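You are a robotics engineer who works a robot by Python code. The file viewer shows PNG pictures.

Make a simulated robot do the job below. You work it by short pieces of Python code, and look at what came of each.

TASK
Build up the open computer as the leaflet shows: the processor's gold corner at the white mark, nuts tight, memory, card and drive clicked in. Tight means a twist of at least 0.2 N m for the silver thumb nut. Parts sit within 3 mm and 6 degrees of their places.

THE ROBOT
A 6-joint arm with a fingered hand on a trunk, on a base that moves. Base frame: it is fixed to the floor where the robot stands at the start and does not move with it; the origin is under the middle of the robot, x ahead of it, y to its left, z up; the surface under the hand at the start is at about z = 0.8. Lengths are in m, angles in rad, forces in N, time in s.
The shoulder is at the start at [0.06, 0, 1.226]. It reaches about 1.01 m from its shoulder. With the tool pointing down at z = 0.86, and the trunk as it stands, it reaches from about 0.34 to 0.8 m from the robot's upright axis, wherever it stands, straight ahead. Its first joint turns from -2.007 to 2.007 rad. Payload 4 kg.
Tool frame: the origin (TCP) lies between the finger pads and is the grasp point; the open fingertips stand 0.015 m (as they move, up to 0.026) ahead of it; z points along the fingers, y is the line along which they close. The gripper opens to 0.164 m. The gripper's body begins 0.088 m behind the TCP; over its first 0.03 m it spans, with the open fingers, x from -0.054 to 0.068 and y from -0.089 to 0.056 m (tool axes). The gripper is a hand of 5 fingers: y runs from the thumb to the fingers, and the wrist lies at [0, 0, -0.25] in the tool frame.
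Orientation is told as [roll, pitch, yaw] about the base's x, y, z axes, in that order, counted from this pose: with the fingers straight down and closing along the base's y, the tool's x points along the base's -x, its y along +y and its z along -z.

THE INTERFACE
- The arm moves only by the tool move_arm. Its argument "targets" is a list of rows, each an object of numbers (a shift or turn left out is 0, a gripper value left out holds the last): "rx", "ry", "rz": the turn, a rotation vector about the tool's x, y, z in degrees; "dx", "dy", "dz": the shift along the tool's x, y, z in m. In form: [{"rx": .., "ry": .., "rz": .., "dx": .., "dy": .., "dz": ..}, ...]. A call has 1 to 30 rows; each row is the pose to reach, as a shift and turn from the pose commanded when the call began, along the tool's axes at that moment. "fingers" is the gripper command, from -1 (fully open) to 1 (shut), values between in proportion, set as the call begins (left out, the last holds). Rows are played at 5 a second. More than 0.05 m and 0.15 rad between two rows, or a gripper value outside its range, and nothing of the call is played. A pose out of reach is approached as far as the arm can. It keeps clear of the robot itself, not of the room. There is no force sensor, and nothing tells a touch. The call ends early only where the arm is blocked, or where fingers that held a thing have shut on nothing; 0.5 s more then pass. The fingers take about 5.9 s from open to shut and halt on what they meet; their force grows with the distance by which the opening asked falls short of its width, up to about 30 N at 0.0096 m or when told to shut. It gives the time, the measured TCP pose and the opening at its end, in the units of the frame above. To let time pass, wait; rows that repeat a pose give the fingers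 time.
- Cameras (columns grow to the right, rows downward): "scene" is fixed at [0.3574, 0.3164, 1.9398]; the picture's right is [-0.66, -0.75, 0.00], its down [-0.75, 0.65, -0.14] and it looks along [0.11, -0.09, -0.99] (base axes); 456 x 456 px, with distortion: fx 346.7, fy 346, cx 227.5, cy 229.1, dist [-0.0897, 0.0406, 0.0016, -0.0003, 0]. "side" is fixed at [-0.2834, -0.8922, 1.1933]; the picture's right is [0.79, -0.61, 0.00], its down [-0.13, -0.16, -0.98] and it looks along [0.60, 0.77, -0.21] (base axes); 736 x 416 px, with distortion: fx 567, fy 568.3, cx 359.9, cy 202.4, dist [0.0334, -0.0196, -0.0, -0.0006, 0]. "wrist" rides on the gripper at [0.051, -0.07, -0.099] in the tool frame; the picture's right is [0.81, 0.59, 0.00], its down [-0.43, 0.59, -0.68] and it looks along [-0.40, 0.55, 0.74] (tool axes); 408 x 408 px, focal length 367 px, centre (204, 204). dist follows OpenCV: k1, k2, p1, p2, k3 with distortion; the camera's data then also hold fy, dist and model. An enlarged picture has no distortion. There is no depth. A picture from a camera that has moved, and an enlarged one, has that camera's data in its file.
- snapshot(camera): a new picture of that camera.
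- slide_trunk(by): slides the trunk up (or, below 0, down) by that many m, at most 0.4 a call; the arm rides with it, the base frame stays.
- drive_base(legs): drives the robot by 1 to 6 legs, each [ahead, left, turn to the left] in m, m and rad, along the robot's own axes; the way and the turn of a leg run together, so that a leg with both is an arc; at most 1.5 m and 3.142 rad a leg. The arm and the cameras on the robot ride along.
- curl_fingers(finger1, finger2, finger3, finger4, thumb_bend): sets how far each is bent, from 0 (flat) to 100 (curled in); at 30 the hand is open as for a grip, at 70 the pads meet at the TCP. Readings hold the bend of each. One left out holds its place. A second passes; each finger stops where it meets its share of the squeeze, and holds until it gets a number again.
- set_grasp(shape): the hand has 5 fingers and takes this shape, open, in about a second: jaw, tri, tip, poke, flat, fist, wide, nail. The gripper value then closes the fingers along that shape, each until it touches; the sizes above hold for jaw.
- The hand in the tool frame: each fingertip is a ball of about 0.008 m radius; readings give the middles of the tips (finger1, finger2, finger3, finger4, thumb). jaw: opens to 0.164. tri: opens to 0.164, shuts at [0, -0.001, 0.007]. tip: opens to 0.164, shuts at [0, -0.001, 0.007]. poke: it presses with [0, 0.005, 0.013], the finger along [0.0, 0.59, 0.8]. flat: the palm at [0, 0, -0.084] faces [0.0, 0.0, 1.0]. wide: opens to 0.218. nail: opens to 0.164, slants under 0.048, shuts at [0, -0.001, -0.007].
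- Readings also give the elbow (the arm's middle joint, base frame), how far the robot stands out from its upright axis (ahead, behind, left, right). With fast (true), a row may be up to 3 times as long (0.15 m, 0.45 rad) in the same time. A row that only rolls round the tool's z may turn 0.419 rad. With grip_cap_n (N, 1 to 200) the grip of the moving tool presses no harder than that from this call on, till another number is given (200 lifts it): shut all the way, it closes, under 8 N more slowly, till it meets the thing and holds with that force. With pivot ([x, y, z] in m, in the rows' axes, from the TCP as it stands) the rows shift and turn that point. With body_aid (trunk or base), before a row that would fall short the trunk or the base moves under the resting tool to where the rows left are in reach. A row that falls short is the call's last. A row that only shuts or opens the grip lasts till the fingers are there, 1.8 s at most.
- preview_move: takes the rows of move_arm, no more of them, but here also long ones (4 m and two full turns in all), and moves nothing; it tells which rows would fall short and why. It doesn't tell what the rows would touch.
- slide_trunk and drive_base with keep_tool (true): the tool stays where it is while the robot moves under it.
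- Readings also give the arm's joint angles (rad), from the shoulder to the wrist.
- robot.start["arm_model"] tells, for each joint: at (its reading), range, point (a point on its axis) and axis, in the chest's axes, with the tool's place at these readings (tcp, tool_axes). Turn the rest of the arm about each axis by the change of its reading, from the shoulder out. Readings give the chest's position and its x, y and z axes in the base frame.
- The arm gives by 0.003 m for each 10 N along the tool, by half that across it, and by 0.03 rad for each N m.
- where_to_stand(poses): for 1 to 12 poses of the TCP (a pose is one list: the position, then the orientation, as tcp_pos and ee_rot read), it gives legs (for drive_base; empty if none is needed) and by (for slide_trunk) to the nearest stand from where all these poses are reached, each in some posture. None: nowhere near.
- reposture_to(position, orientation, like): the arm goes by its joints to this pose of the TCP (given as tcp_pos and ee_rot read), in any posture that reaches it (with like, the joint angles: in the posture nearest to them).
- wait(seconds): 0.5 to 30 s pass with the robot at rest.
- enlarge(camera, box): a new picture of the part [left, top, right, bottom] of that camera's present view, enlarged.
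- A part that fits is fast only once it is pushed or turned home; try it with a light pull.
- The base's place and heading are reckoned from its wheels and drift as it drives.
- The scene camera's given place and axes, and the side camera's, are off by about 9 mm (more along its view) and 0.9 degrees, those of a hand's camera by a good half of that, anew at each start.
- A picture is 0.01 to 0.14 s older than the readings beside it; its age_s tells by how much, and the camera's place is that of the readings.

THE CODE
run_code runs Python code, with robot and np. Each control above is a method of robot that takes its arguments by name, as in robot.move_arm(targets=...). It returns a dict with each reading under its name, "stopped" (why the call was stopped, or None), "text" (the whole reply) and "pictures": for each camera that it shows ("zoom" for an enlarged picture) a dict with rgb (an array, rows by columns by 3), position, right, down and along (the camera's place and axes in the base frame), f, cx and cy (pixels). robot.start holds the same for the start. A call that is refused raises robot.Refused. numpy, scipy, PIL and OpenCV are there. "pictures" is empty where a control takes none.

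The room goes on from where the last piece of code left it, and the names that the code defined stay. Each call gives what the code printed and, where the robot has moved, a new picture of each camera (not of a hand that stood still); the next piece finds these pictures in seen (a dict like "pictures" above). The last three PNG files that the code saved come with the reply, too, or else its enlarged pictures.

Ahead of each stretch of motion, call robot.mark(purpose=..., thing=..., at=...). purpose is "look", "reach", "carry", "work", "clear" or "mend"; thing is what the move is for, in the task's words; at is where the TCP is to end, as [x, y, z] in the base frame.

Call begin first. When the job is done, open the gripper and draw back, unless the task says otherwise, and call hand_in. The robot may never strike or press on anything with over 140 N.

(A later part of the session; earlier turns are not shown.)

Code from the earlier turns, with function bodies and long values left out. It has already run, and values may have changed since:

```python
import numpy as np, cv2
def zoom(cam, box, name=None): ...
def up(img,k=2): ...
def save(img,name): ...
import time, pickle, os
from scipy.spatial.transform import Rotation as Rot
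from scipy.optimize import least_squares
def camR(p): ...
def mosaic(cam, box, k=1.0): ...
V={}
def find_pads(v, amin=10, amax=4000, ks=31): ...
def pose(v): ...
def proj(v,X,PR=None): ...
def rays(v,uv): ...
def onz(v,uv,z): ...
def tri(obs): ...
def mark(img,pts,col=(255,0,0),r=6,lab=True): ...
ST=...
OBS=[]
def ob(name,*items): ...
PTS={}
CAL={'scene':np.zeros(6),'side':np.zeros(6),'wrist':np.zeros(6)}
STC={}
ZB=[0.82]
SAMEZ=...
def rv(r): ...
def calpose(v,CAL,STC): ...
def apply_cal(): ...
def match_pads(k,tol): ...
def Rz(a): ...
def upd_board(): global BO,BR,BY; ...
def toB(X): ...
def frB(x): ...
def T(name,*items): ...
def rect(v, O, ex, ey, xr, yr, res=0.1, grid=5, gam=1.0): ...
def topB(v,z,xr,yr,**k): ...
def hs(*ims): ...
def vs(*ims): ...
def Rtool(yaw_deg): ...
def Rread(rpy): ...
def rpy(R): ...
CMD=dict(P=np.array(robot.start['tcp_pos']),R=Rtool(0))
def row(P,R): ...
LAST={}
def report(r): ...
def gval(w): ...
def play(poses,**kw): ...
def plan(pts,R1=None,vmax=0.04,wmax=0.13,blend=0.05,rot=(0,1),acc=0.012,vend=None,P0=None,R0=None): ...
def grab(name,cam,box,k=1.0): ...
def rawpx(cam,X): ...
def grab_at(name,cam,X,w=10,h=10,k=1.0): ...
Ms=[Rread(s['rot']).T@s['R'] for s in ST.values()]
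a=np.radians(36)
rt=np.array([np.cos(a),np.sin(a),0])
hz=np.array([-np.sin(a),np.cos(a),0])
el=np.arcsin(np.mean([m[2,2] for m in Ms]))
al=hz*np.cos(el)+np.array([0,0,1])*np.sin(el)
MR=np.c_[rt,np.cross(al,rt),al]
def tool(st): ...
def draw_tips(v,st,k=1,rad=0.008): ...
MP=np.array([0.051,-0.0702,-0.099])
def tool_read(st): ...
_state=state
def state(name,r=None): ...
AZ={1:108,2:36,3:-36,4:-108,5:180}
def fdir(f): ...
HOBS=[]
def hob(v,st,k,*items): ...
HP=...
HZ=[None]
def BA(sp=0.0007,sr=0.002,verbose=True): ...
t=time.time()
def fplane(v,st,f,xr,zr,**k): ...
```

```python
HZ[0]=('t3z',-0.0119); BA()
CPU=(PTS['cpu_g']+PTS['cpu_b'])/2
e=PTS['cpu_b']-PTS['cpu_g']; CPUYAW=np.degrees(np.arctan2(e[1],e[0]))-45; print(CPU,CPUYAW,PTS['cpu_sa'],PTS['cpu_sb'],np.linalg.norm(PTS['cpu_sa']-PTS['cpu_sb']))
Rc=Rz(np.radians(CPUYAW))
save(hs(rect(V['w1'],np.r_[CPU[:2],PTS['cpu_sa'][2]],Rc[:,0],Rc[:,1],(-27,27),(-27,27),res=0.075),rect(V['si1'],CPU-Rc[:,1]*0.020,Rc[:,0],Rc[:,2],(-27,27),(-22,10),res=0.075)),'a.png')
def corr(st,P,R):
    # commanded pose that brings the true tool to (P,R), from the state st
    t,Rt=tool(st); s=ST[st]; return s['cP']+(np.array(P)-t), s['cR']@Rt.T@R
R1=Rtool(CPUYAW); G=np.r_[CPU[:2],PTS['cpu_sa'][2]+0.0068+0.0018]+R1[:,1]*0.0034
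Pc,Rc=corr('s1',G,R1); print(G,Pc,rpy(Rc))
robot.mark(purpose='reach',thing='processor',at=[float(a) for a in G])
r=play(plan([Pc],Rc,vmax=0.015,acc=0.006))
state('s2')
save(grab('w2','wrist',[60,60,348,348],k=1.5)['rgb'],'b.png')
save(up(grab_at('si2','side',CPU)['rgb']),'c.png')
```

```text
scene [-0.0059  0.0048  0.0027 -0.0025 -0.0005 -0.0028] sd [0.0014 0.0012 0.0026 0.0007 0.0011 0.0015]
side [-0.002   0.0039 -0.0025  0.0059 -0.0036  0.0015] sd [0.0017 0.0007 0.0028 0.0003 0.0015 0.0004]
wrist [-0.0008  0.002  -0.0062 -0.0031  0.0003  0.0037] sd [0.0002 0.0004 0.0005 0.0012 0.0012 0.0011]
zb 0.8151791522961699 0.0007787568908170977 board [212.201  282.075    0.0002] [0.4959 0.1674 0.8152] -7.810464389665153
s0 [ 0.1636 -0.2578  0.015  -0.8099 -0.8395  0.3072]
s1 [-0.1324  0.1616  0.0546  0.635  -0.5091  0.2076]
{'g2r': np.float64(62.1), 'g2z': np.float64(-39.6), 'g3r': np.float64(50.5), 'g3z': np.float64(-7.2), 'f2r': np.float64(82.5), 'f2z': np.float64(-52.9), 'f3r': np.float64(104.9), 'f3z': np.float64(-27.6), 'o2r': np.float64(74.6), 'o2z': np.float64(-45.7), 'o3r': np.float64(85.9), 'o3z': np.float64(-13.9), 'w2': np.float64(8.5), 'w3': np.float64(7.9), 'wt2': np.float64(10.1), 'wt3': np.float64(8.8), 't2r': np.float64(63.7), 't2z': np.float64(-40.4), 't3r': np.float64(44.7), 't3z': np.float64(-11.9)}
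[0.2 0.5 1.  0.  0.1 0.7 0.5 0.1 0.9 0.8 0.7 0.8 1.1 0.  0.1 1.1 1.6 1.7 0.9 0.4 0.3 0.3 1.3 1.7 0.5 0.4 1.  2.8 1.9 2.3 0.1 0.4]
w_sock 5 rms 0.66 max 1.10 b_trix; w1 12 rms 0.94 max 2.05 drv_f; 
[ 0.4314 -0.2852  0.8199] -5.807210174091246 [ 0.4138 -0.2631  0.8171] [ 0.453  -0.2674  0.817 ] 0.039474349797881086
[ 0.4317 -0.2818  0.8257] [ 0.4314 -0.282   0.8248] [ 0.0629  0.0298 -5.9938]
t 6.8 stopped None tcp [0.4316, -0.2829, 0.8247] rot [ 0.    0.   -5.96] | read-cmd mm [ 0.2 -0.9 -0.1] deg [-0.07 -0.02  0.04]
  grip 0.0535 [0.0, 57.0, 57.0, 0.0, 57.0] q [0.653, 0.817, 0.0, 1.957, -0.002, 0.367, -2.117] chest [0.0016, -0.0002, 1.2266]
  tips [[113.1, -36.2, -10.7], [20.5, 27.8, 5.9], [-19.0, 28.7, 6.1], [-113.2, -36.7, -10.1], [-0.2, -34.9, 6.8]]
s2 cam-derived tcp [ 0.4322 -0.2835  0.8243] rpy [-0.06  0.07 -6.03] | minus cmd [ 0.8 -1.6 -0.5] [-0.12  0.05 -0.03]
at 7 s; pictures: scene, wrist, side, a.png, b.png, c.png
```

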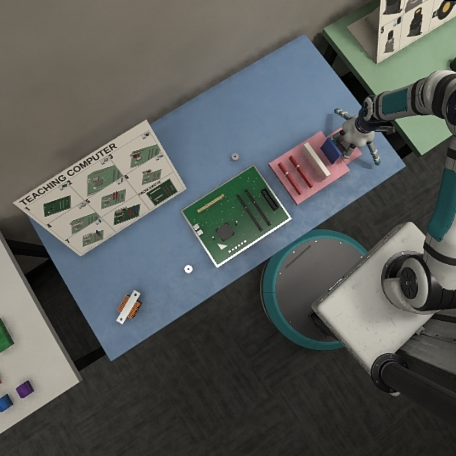

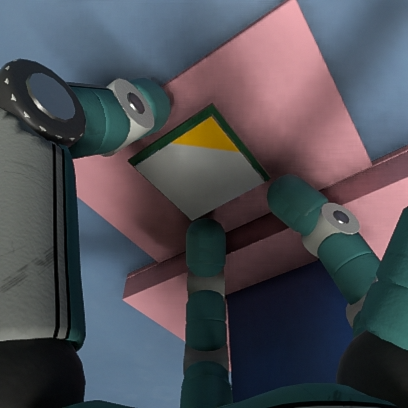

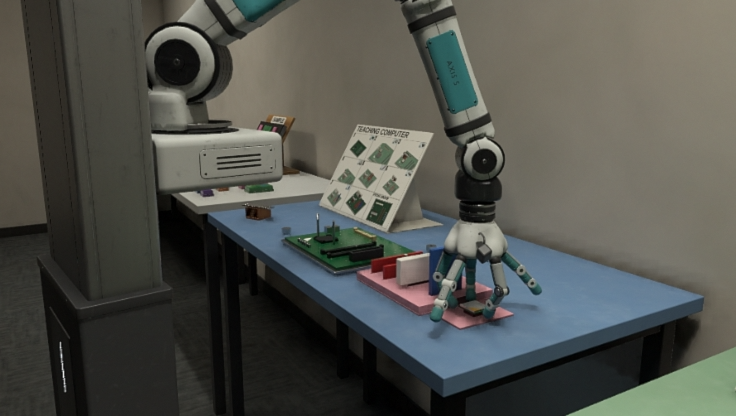

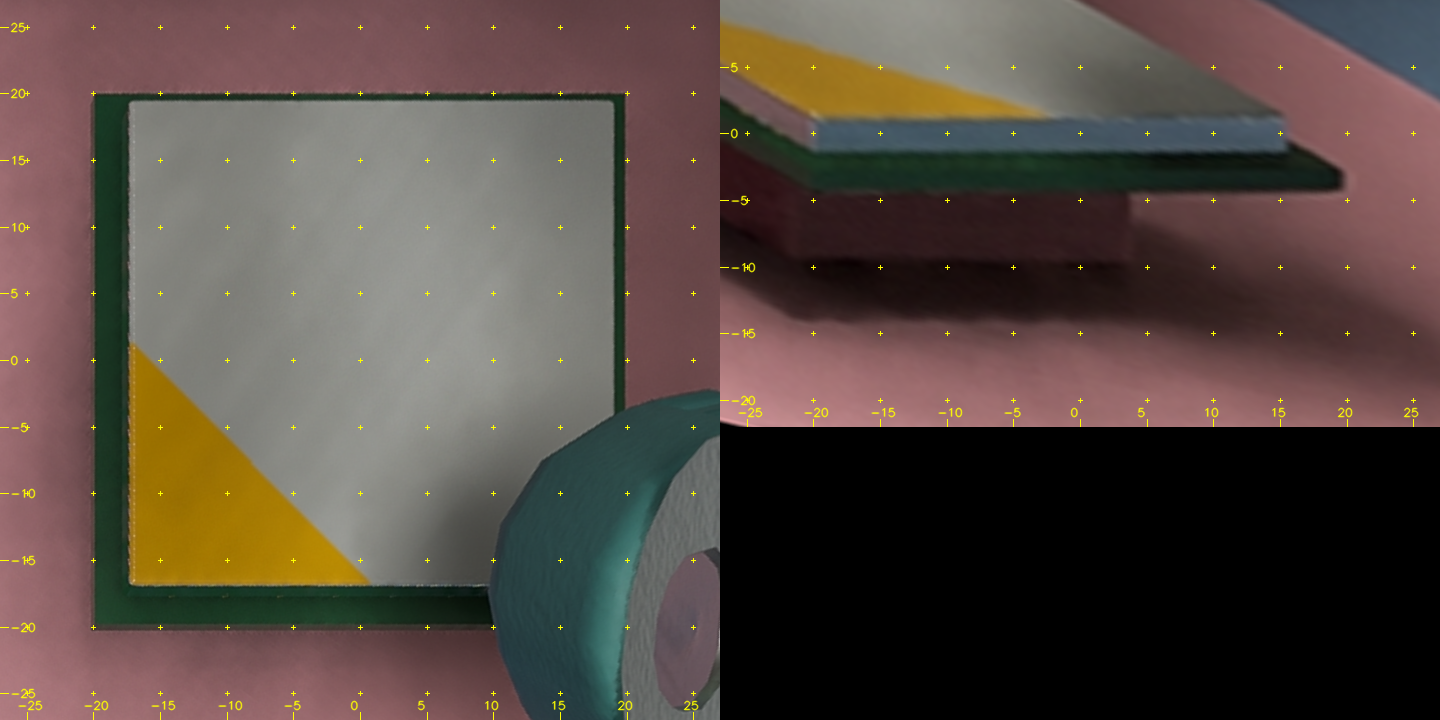

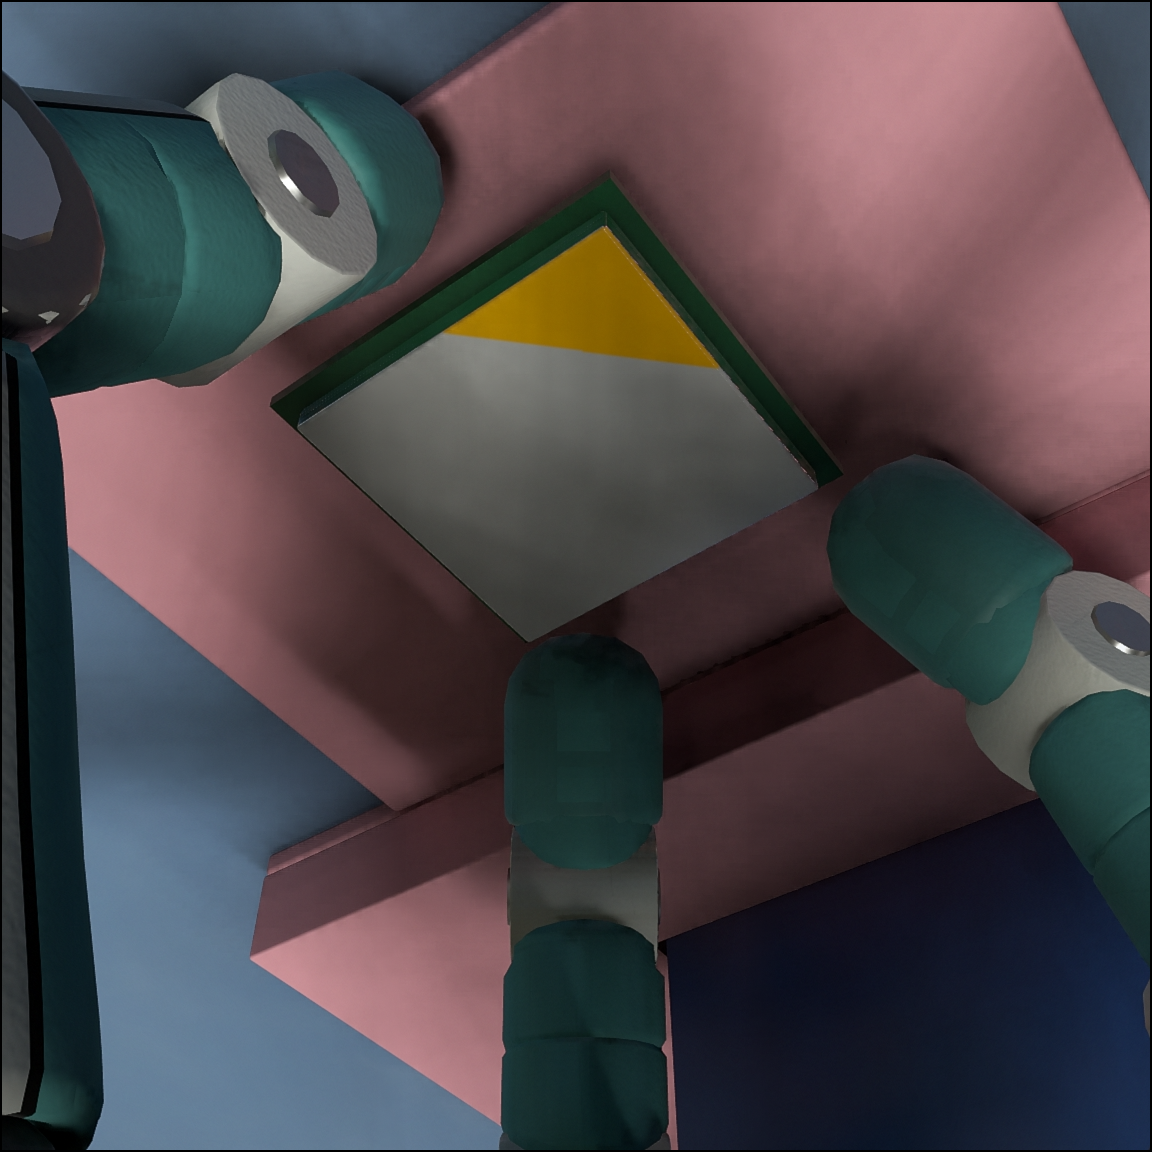

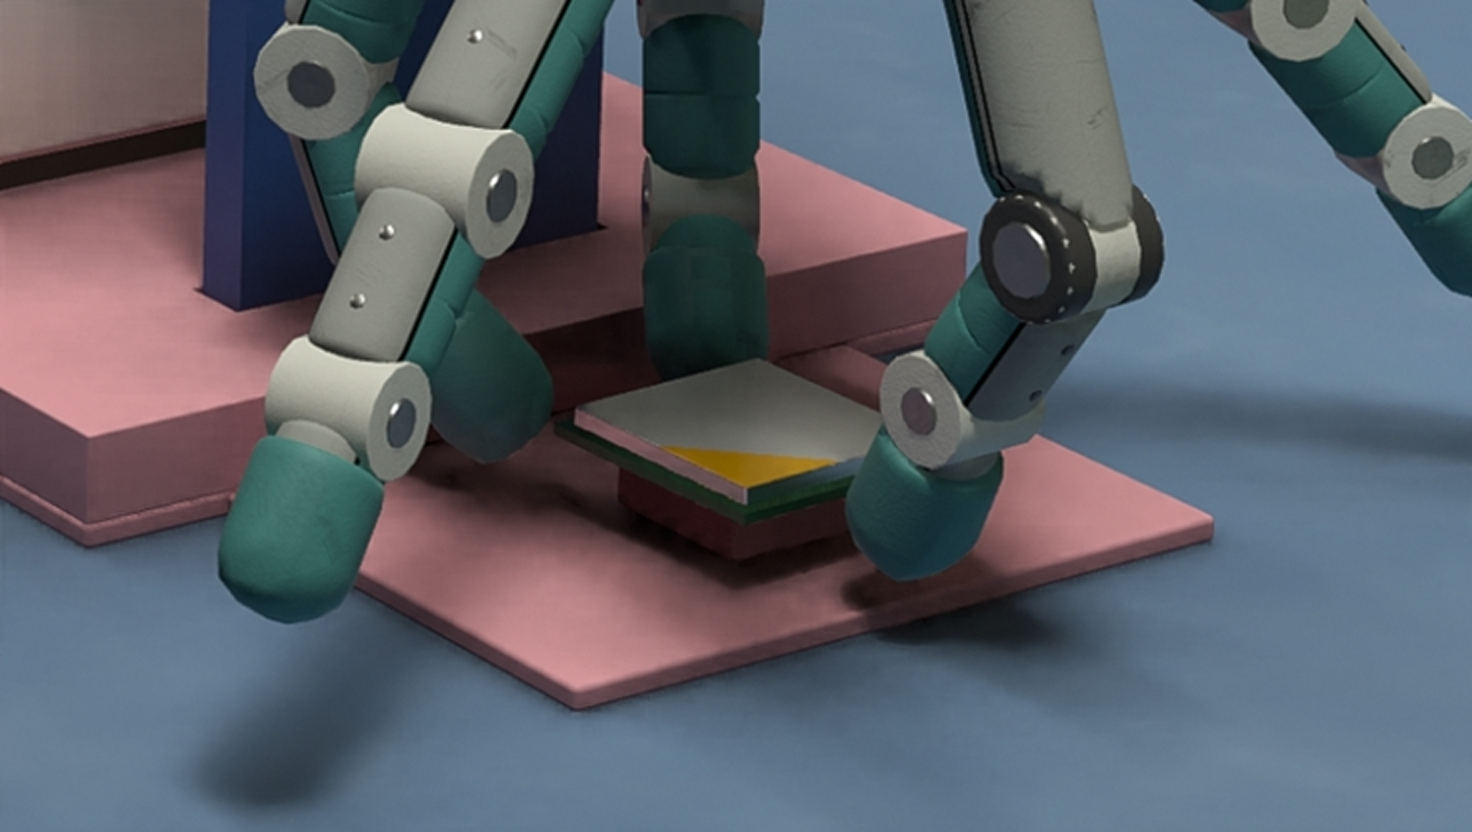

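```python
ob('cpu_g',('w2',605.5,225.5,1)); ob('cpu_a',('w2',819,488,1)); ob('cpu_b',('w2',529,642,1)); ob('foam2',('w2',249,959,1)); ob('cpu_sa',('w2',843,475,1))
hob('si2','s2',2,(2,'g2',310,83),(1,'f2',501,196),(1,'f3',400,423),(5,'t2',1021,261),(5,'t3',917,411),(4,'f3',1432,157))
BA(sp=0.001,verbose=False)
for s in ST: print(s,tool(s)[0],rpy(tool(s)[1]),STC[s]*1e3)
t,R=tool('s2'); CPU=(PTS['cpu_g']+PTS['cpu_b'])/2
print('cpu in tool',(CPU-t)@R*1e3,(PTS['cpu_sa']-t)@R*1e3,(PTS['cpu_sb']-t)@R*1e3)
```

```text
s0 [0.5201 0.0064 1.1083] [-0.1165  0.0546 -0.0239] [ 0.4367 -0.4869 -0.0648 -0.8951 -0.8612  0.4929]
s1 [ 0.4323 -0.2831  0.8755] [-0.073  -0.0268 -5.5349] [ 0.0537 -0.5483 -0.3636  0.4652 -0.4452  0.4026]
s2 [ 0.4317 -0.2826  0.8248] [-0.0355  0.0544 -6.048 ] [-0.4248  0.8939  0.577   0.395  -0.3231 -0.3573]
cpu in tool [-0.1732 -3.2048  5.5782] [19.6391 16.8141  8.4478] [-19.8802  16.7737   8.4693]
at 7 s; pictures: none, as the robot has not moved
```

```python
r=play([(CMD['P'],CMD['R'])],fingers=1.0,grip_cap_n=6)
state('s3')
save(grab('w3','wrist',[60,60,348,348],k=1.5)['rgb'],'b.png')
save(up(grab_at('si3','side',CPU)['rgb']),'c.png')
```

```text
t 8.1 stopped None tcp [0.4306, -0.2831, 0.8264] rot [-0.11  0.   -5.96] | read-cmd mm [-0.8 -1.1  1.6] deg [-0.18 -0.01  0.04]
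  grip 0.0427 [12.0, 60.0, 60.0, 12.0, 60.0] q [0.651, 0.813, 0.0, 1.958, -0.002, 0.368, -2.115] chest [0.0016, -0.0001, 1.2267]
  tips [[105.7, -33.3, -5.0], [17.2, 23.0, 6.3], [-15.8, 23.1, 6.3], [-105.8, -34.1, -4.8], [-0.4, -28.4, 6.1]]
s3 cam-derived tcp [ 0.4313 -0.282   0.8258] rpy [-0.21  0.05 -6.06] | minus cmd [-0.1 -0.1  1. ] [-0.27  0.05 -0.06]
at 8 s; pictures: scene, wrist, side, b.png, c.png
```

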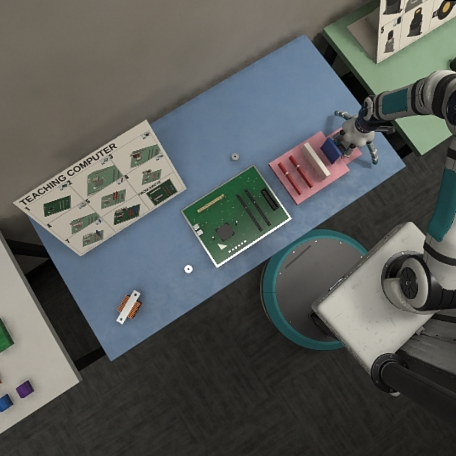

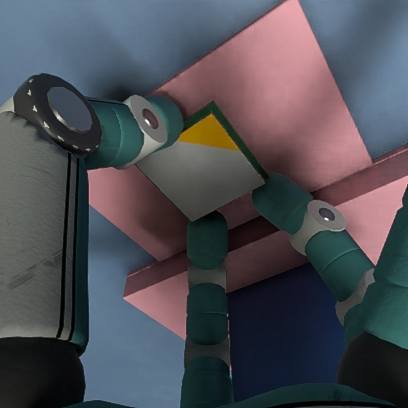

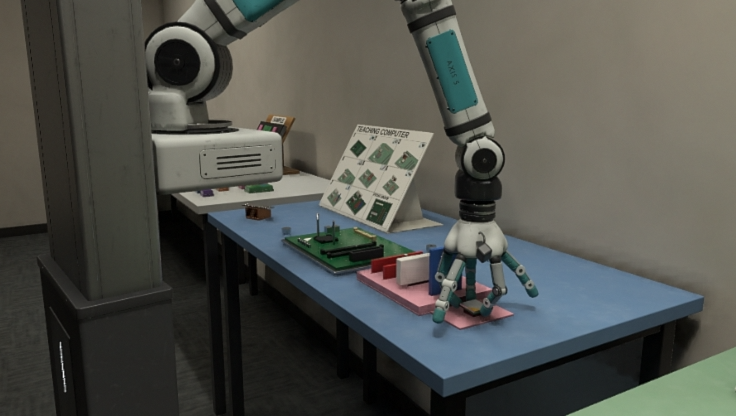

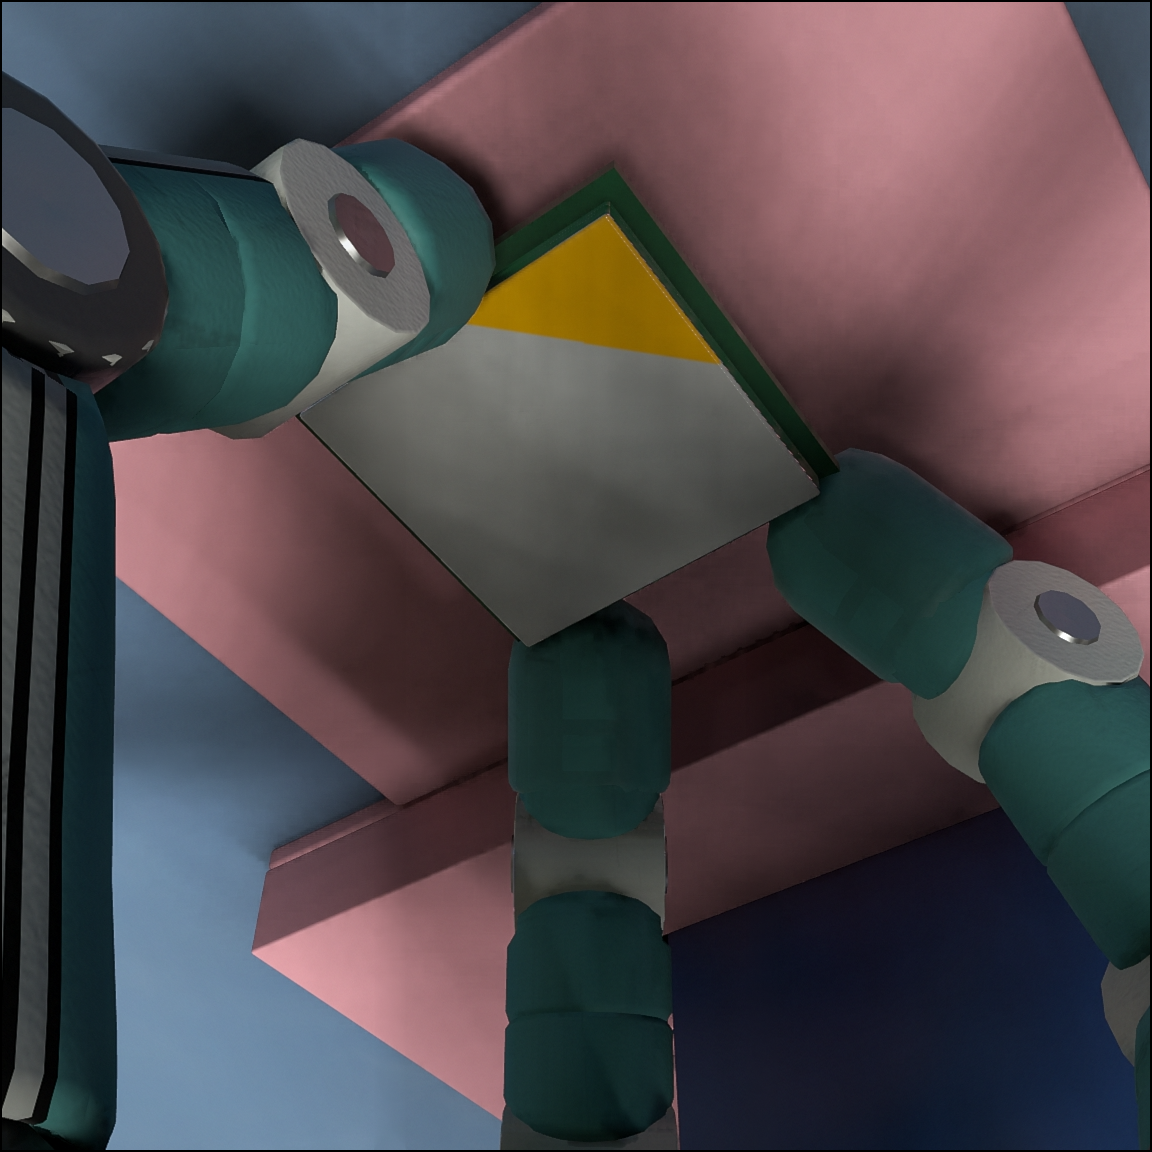

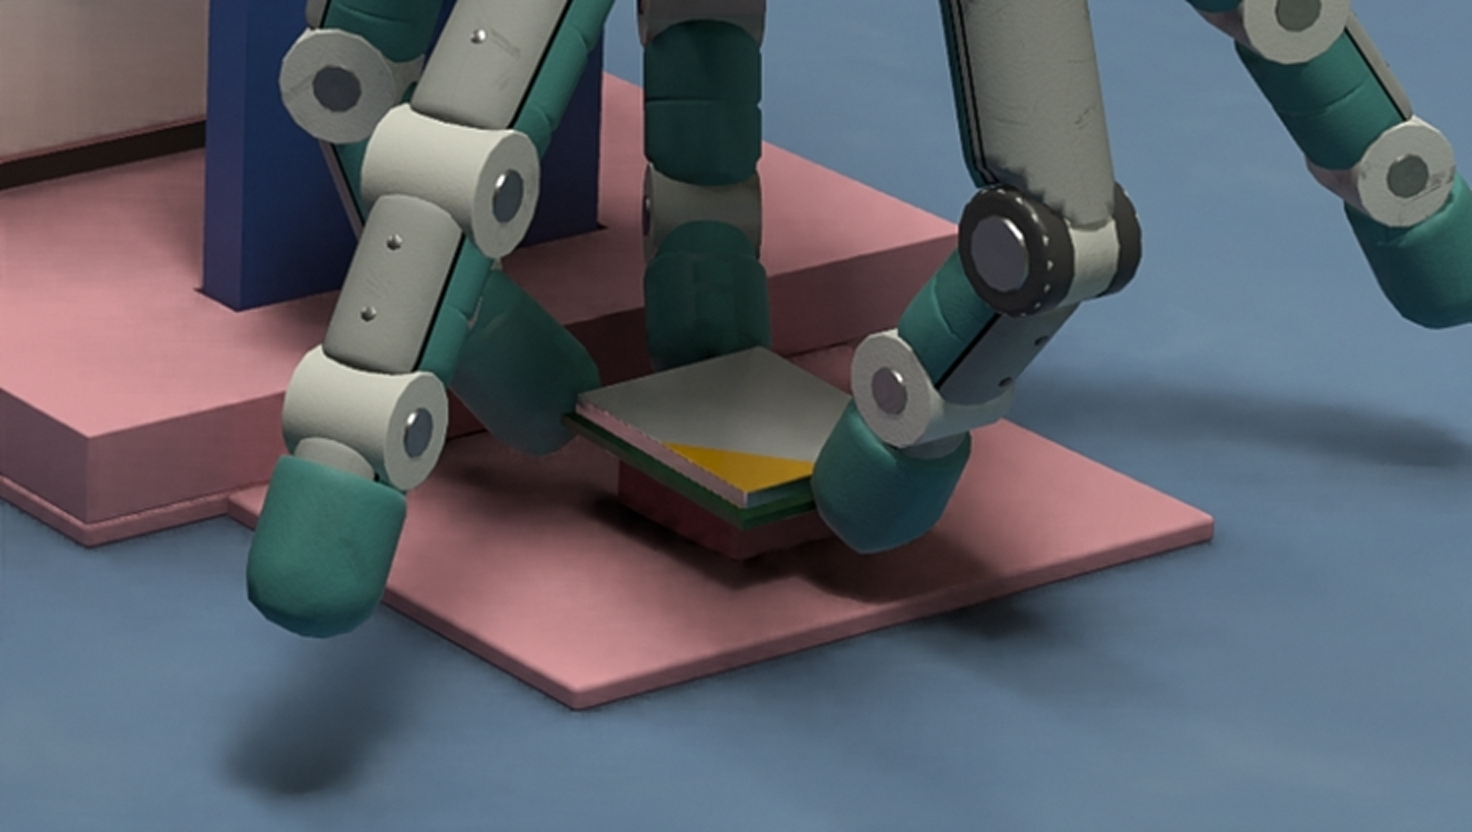

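```python
SOCK=(PTS['postA']+PTS['postB'])/2; SOCK[2]=ZB[0]+0.006
robot.mark(purpose='carry',thing='processor',at=[float(SOCK[0]),float(SOCK[1]),0.836])
r=play(plan([CMD['P']+[0,0,0.012]],vmax=0.005,acc=0.003))
state('s4')
v=grab('w4','wrist',[60,60,348,348],k=1.5); save(hs(V['w3']['rgb'][100:800,200:1000],v['rgb'][100:800,200:1000]),'b.png')
save(up(grab_at('si4','side',CPU)['rgb']),'c.png')
```

```text
t 9.1 stopped None tcp [0.4313, -0.2836, 0.8372] rot [ 0.    0.06 -5.96] | read-cmd mm [-0.1 -1.6  0.4] deg [-0.06  0.03  0.04]
  grip 0.039 [27.0, 63.0, 64.0, 27.0, 61.0] q [0.653, 0.785, 0.0, 1.969, -0.002, 0.386, -2.117] chest [0.0016, -0.0001, 1.2266]
  tips [[89.9, -29.3, 5.1], [13.5, 19.0, 5.1], [-14.1, 19.3, 4.9], [-89.8, -28.6, 4.9], [-0.4, -21.7, 4.2]]
s4 cam-derived tcp [ 0.4309 -0.2826  0.8361] rpy [-0.03  0.03 -6.08] | minus cmd [-0.5 -0.7 -0.6] [-0.09  0.01 -0.08]
at 9 s; pictures: scene, wrist, side, b.png, c.png
```

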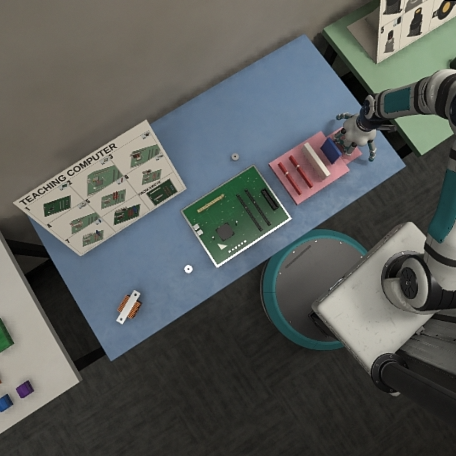

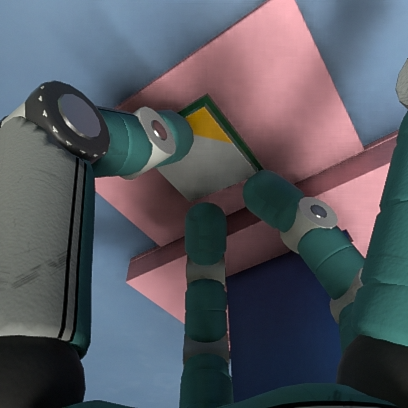

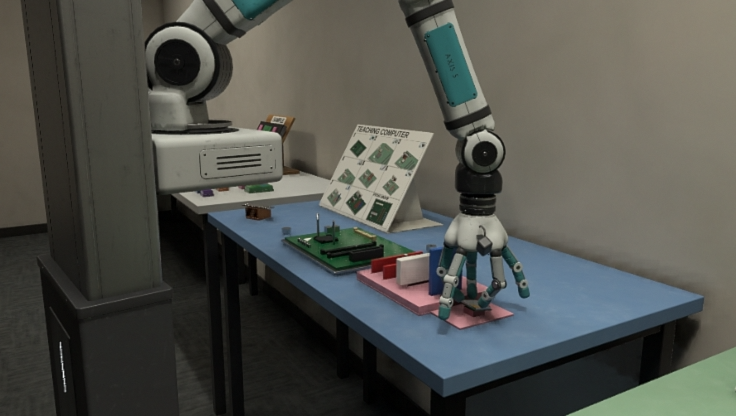

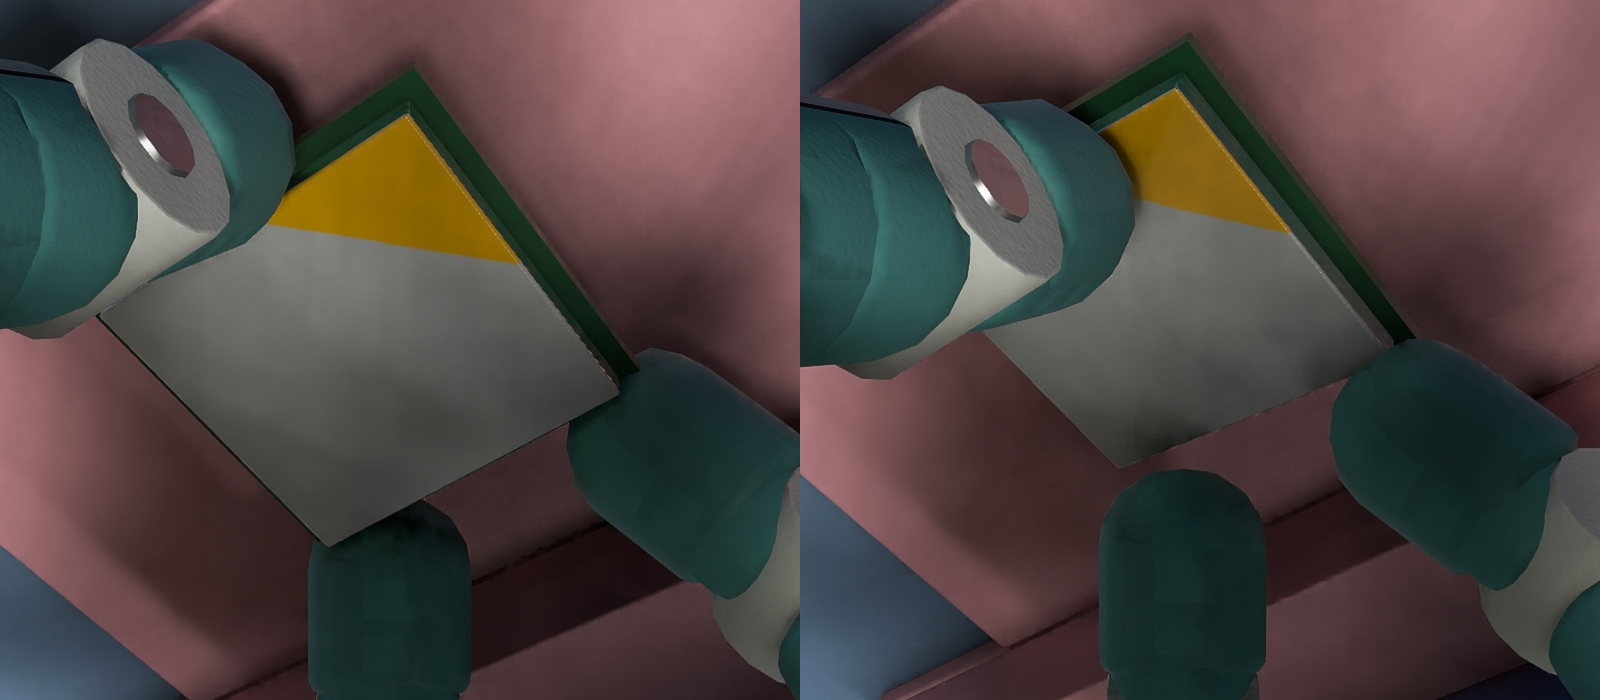

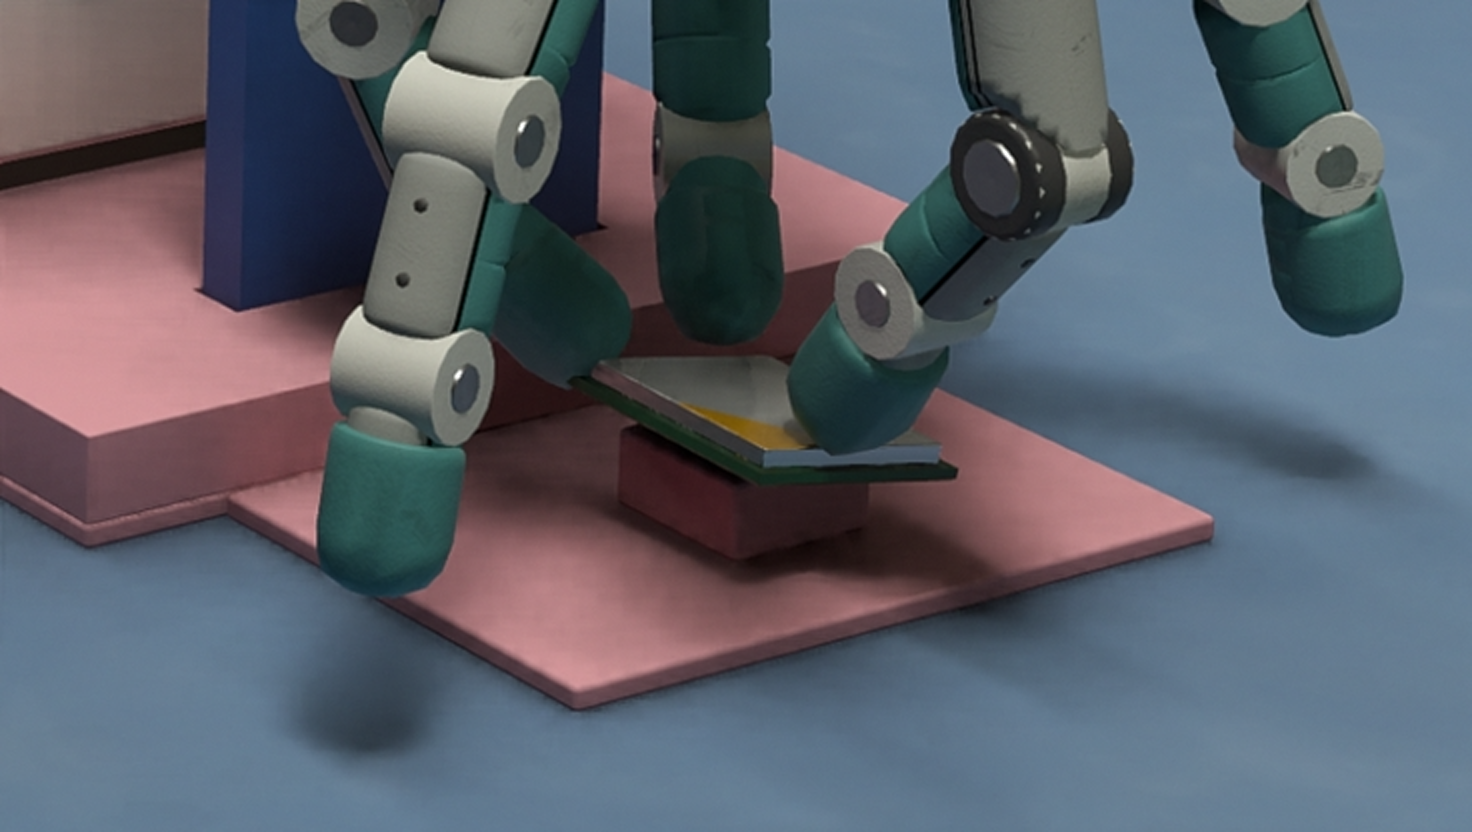

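```python
def fitobj(obs,x0,R0=np.eye(3),prior=None):
    # obs: (model point in mm, view, uv)
    def res(x):
        R=rv(x[3:])@R0
        r=[(proj(V[v],x[:3]+R@(np.array(m)*1e-3))[0]-np.array(uv))/(2.0 if V[v]['cam']=='wrist' else 0.7) for m,v,uv in obs]
        if prior is not None: r.append(x[3:]/prior)
        return np.concatenate(r)
    s=least_squares(res,np.r_[x0,0,0,0],x_scale=1e-3)
    R=rv(s.x[3:])@R0; print('fit',s.x[:3],'B',np.round(toB(s.x[:3]),2),'rpy',np.round(np.degrees(Rot.from_matrix(R).as_euler('xyz')),2),'res',np.round(np.linalg.norm(s.fun[:2*len(obs)].reshape(-1,2),axis=1),1))
    return s.x[:3],R
L=17.7; LG,LA,LB,LD=(-L,-L,0),(-L,L,0),(L,L,0),(L,-L,0)
STC['s4']=np.r_[tool('s2')[0]+[0,0,0.012]-tool_read('s4')[0],Rot.from_matrix(tool('s2')[1]@tool_read('s4')[1].T).as_rotvec()]; apply_cal()
X,Rk=fitobj([(LG,'w4',(577,186)),(LA,'w4',(793,442)),(LB,'w4',(521,568)),(LG,'si4',(763/2,452/2)),(LA,'si4',(596/2,361/2)),(LB,'si4',(768/2,355/2)),(LD,'si4',(941/2,445/2))],CPU)
t,R=tool('s4')
for m in [(-20,-20,-3.6),(-20,20,-3.6),(20,20,-3.6),(20,-20,-3.6),(0,-20,-2.8),(0,-17.7,0),(-14,20,-2.8),(12,12,-4.4),(12,-12,-4.4)]:
    p=X+Rk@np.array(m)*1e-3; print(m,'tool',np.round((p-t)@R*1e3,1),'rise',np.round((p[2]-CPU[2])*1e3-m[2],1))
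print((X-CPU)*1e3); print(LAST['r']['text'])
v=grab('w4z','wrist',[140,150,300,310],k=1); save(v['rgb'],'a.png')
```

```text
fit [ 0.4323 -0.2876  0.8226] B [  -1.48 -459.5     8.03] rpy [ 2.78 10.38 -4.65] res [2.3 4.1 1.3 1.7 2.1 0.8 1.5]
(-20, -20, -3.6) tool [ 18.9 -25.2  15.2] rise 6.0
(-20, 20, -3.6) tool [19.5 14.8 13.3] rise 7.9
(20, 20, -3.6) tool [-19.8  15.7  20.4] rise 0.7
(20, -20, -3.6) tool [-20.5 -24.2  22.4] rise -1.2
(0, -20, -2.8) tool [ -0.9 -24.7  18. ] rise 2.4
(0, -17.7, 0) tool [ -1.4 -22.6  15.1] rise 2.4
(-14, 20, -2.8) tool [13.5 14.9 13.6] rise 6.8
(12, 12, -4.4) tool [-12.    7.6  20.2] rise 1.8
(12, -12, -4.4) tool [-12.3 -16.4  21.3] rise 0.6
[ 0.7652 -1.7753  3.2867]
clock: 9.1
tcp_pos: [0.4313, -0.2836, 0.8372]
ee_rot: [0.0, 0.001, -0.104]
grip_width: 0.039
shape: tri
bend: [27.0, 63.0, 64.0, 27.0, 61.0]
fingertips: [[0.0899, -0.0293, 0.0051], [0.0135, 0.019, 0.0051], [-0.0141, 0.0193, 0.0049], [-0.0898, -0.0286, 0.0049], [-0.0004, -0.0217, 0.0042]]
joint angles: [0.653, 0.785, 0.0, 1.969, -0.002, 0.386, -2.117]
elbow: [0.2785, -0.1656, 1.4483]
joints allow a turn about the tool's z of: [5.061, -0.873]
trunk travel left (down, up): [-0.754, 0.236]
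robot x, y, heading: [0.0025, 0.0001, 0.001]
stands out: [0.529, 0.308, 0.308, 0.374]
chest position: [0.0016, -0.0001, 1.2266]
chest axes: [[1.0, 0.0, -0.0012], [0.0, 1.0, 0.0004], [0.0012, -0.0004, 1.0]]
at 9 s; pictures: a.png
```

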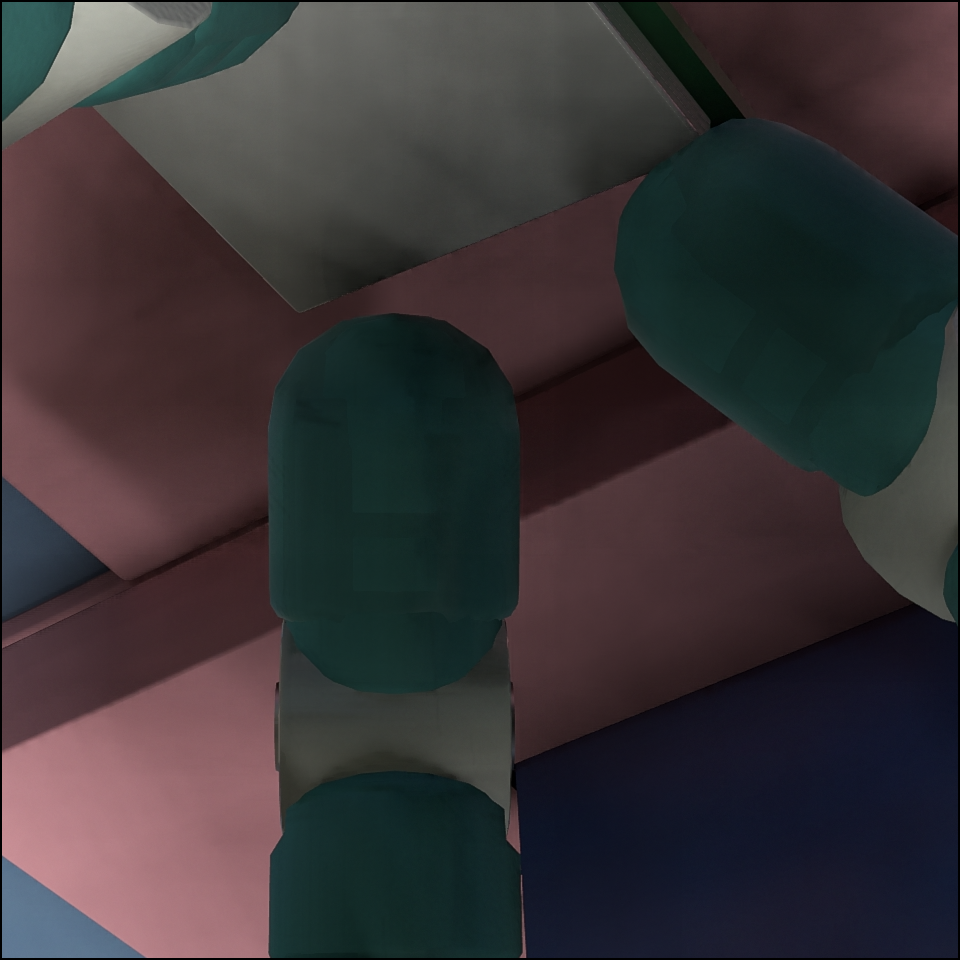

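```python
robot.mark(purpose='mend',thing='processor',at=[0.431,-0.288,0.856])
r=play(plan([CMD['P']+[0,0,-0.003]],vmax=0.002,acc=0.002))
P=CMD['P'].copy()
r=play([(P,CMD['R'])]*3+plan([P+[0,0,0.012],P+[0,-0.006,0.022]],vmax=0.008,acc=0.004),fingers=gval(0.062))
state('s5')
save(up(grab_at('si5','side',CPU+[0,0,0.02])['rgb']),'c.png')
```

```text
t 9.9 stopped None tcp [0.4306, -0.2832, 0.8359] rot [-0.11  0.   -5.96] | read-cmd mm [-0.8 -1.2  2.1] deg [-0.18 -0.01  0.04]
  grip 0.0386 [27.0, 63.0, 64.0, 27.0, 61.0] q [0.654, 0.791, 0.0, 1.967, -0.002, 0.38, -2.119] chest [0.0016, -0.0001, 1.2267]
  tips [[89.1, -29.0, 5.1], [13.6, 19.2, 4.9], [-13.5, 19.1, 4.3], [-89.4, -29.0, 4.5], [-0.4, -21.7, 4.2]]
t 12.7 stopped None tcp [0.4319, -0.2898, 0.8573] rot [-0.11  0.   -5.96] | read-cmd mm [ 0.5 -1.8  1.5] deg [-0.18 -0.01  0.04]
  grip 0.0615 [0.0, 55.0, 55.0, 0.0, 55.0] q [0.663, 0.74, 0.0, 1.976, -0.002, 0.424, -2.128] chest [0.0016, -0.0002, 1.2266]
  tips [[112.6, -36.5, -10.3], [23.0, 30.4, 6.1], [-23.4, 31.5, 6.5], [-112.2, -37.6, -11.7], [-0.5, -38.8, 6.5]]
s5 cam-derived tcp [ 0.4309 -0.2883  0.8565] rpy [-0.09  0.08 -6.05] | minus cmd [-0.4 -0.3  0.8] [-0.15  0.07 -0.05]
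at 13 s; pictures: scene, wrist, side, c.png
```

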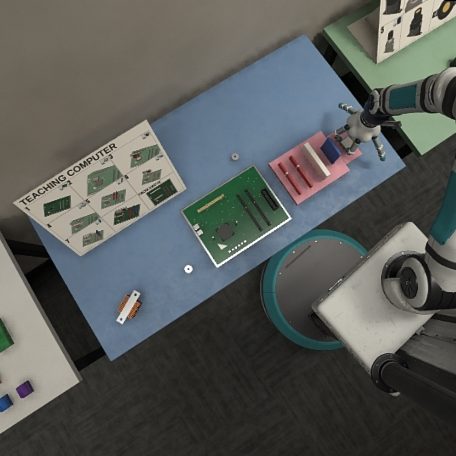

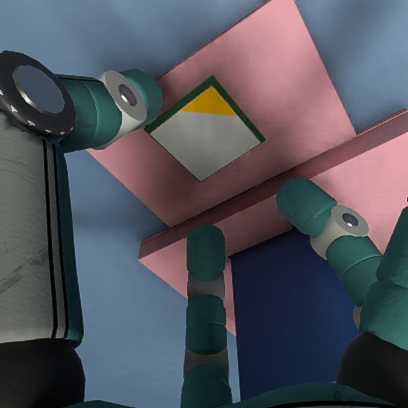

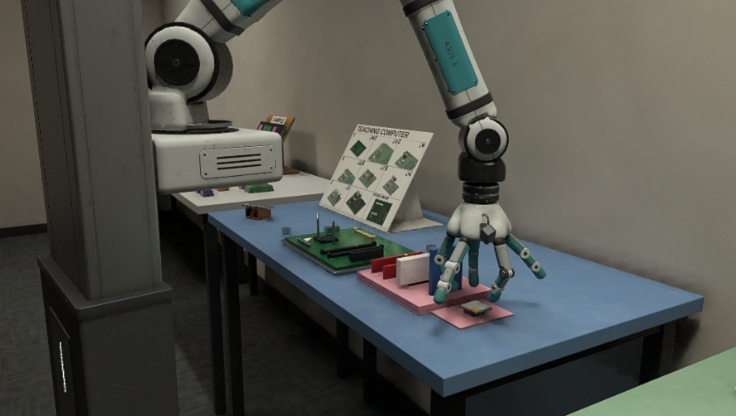

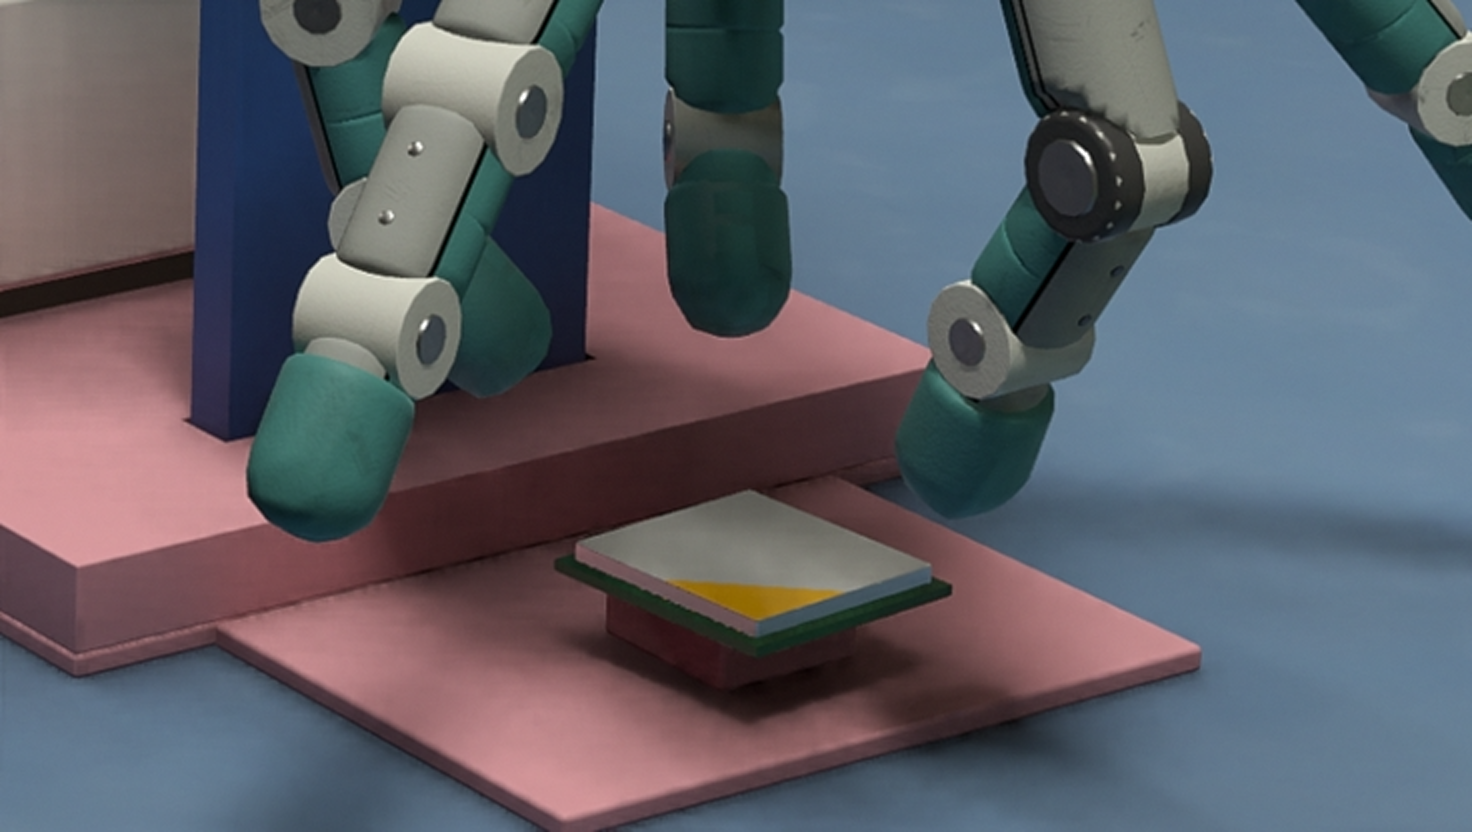

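```python
t,R=CMD['P']+[0.0003,-0.0006,0],CMD['R']
ok=True
for n in ('drv1','drv2'):
    p=(PTS[n]-t)@R; d=[abs(p@fdir(f)[1]) for f in (2,3)]; print(p*1e3,np.array(d)*1e3); ok&=min(d)>0.0145
if ok:
    robot.mark(purpose='reach',thing='processor',at=[0.432,-0.284,0.824])
    report(robot.set_grasp(shape='nail'))
    r=play([(CMD['P'],CMD['R'])],fingers=gval(0.048))
```

```text
[ 29.5989  83.6024 -45.3415] [25.1943 73.0862]
[-39.7154  81.0614 -45.2426] [79.7771 15.5163]
t 13.6 stopped None tcp [0.4319, -0.2897, 0.8572] rot [-0.11  0.   -5.96] | read-cmd mm [ 0.5 -1.7  1.4] deg [-0.18 -0.01  0.04]
  grip 0.1566 [0.0, 31.0, 31.0, 0.0, 32.0] q [0.663, 0.74, 0.0, 1.976, -0.002, 0.424, -2.128] chest [0.0016, -0.0002, 1.2266]
  tips [[112.6, -36.5, -10.3], [51.9, 70.7, 6.7], [-51.7, 70.6, 8.2], [-112.2, -37.6, -11.7], [-0.3, -89.1, 6.5]]
t 16.8 stopped None tcp [0.4319, -0.2897, 0.8572] rot [-0.11  0.   -5.96] | read-cmd mm [ 0.5 -1.7  1.4] deg [-0.18 -0.01  0.04]
  grip 0.0487 [0.0, 63.0, 63.0, 0.0, 52.0] q [0.663, 0.74, 0.0, 1.976, -0.002, 0.424, -2.128] chest [0.0016, -0.0002, 1.2266]
  tips [[109.8, -35.2, -6.9], [18.3, 26.5, -8.2], [-19.2, 25.6, -7.8], [-113.0, -36.6, -10.7], [-0.3, -32.1, -7.1]]
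at 17 s; pictures: scene, wrist, side
```

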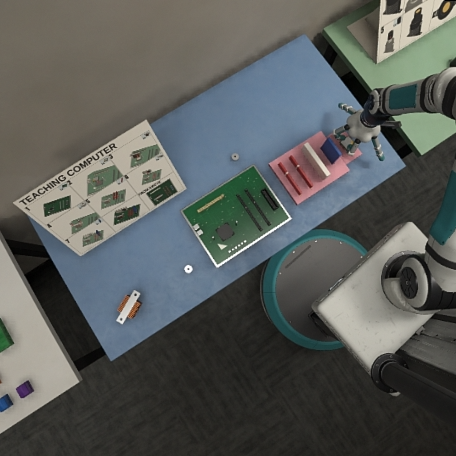

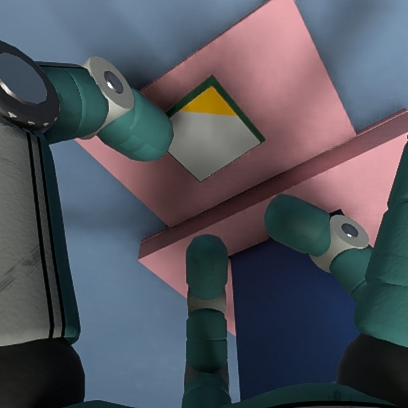

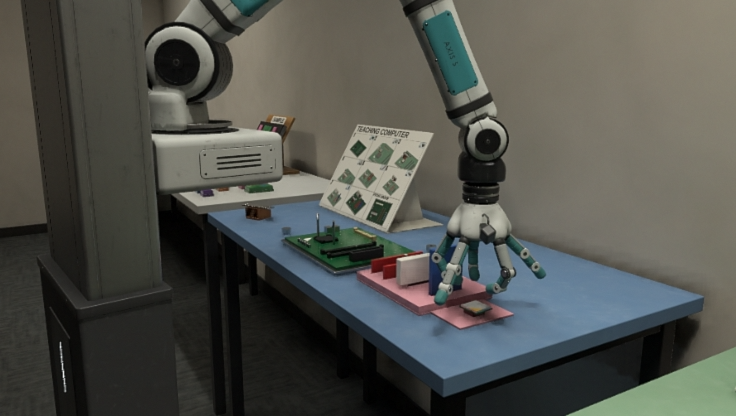

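```python
state('s6')
save(grab('w6','wrist',[40,40,380,330],k=1.5)['rgb'],'a.png')
v=grab_at('si6','side',CPU+[0,0,0.03]); save(up((255*(v['rgb']/255.)**0.65).astype(np.uint8),2),'b.png')
v=grab_at('sc6','scene',CPU+[0,0,0.03]); save(up(v['rgb'],2),'c.png')
```

```text
s6 cam-derived tcp [ 0.4309 -0.2883  0.8564] rpy [-0.09  0.09 -6.03] | minus cmd [-0.4 -0.3  0.7] [-0.14  0.08 -0.04]
at 17 s; pictures: a.png, b.png, c.png
```

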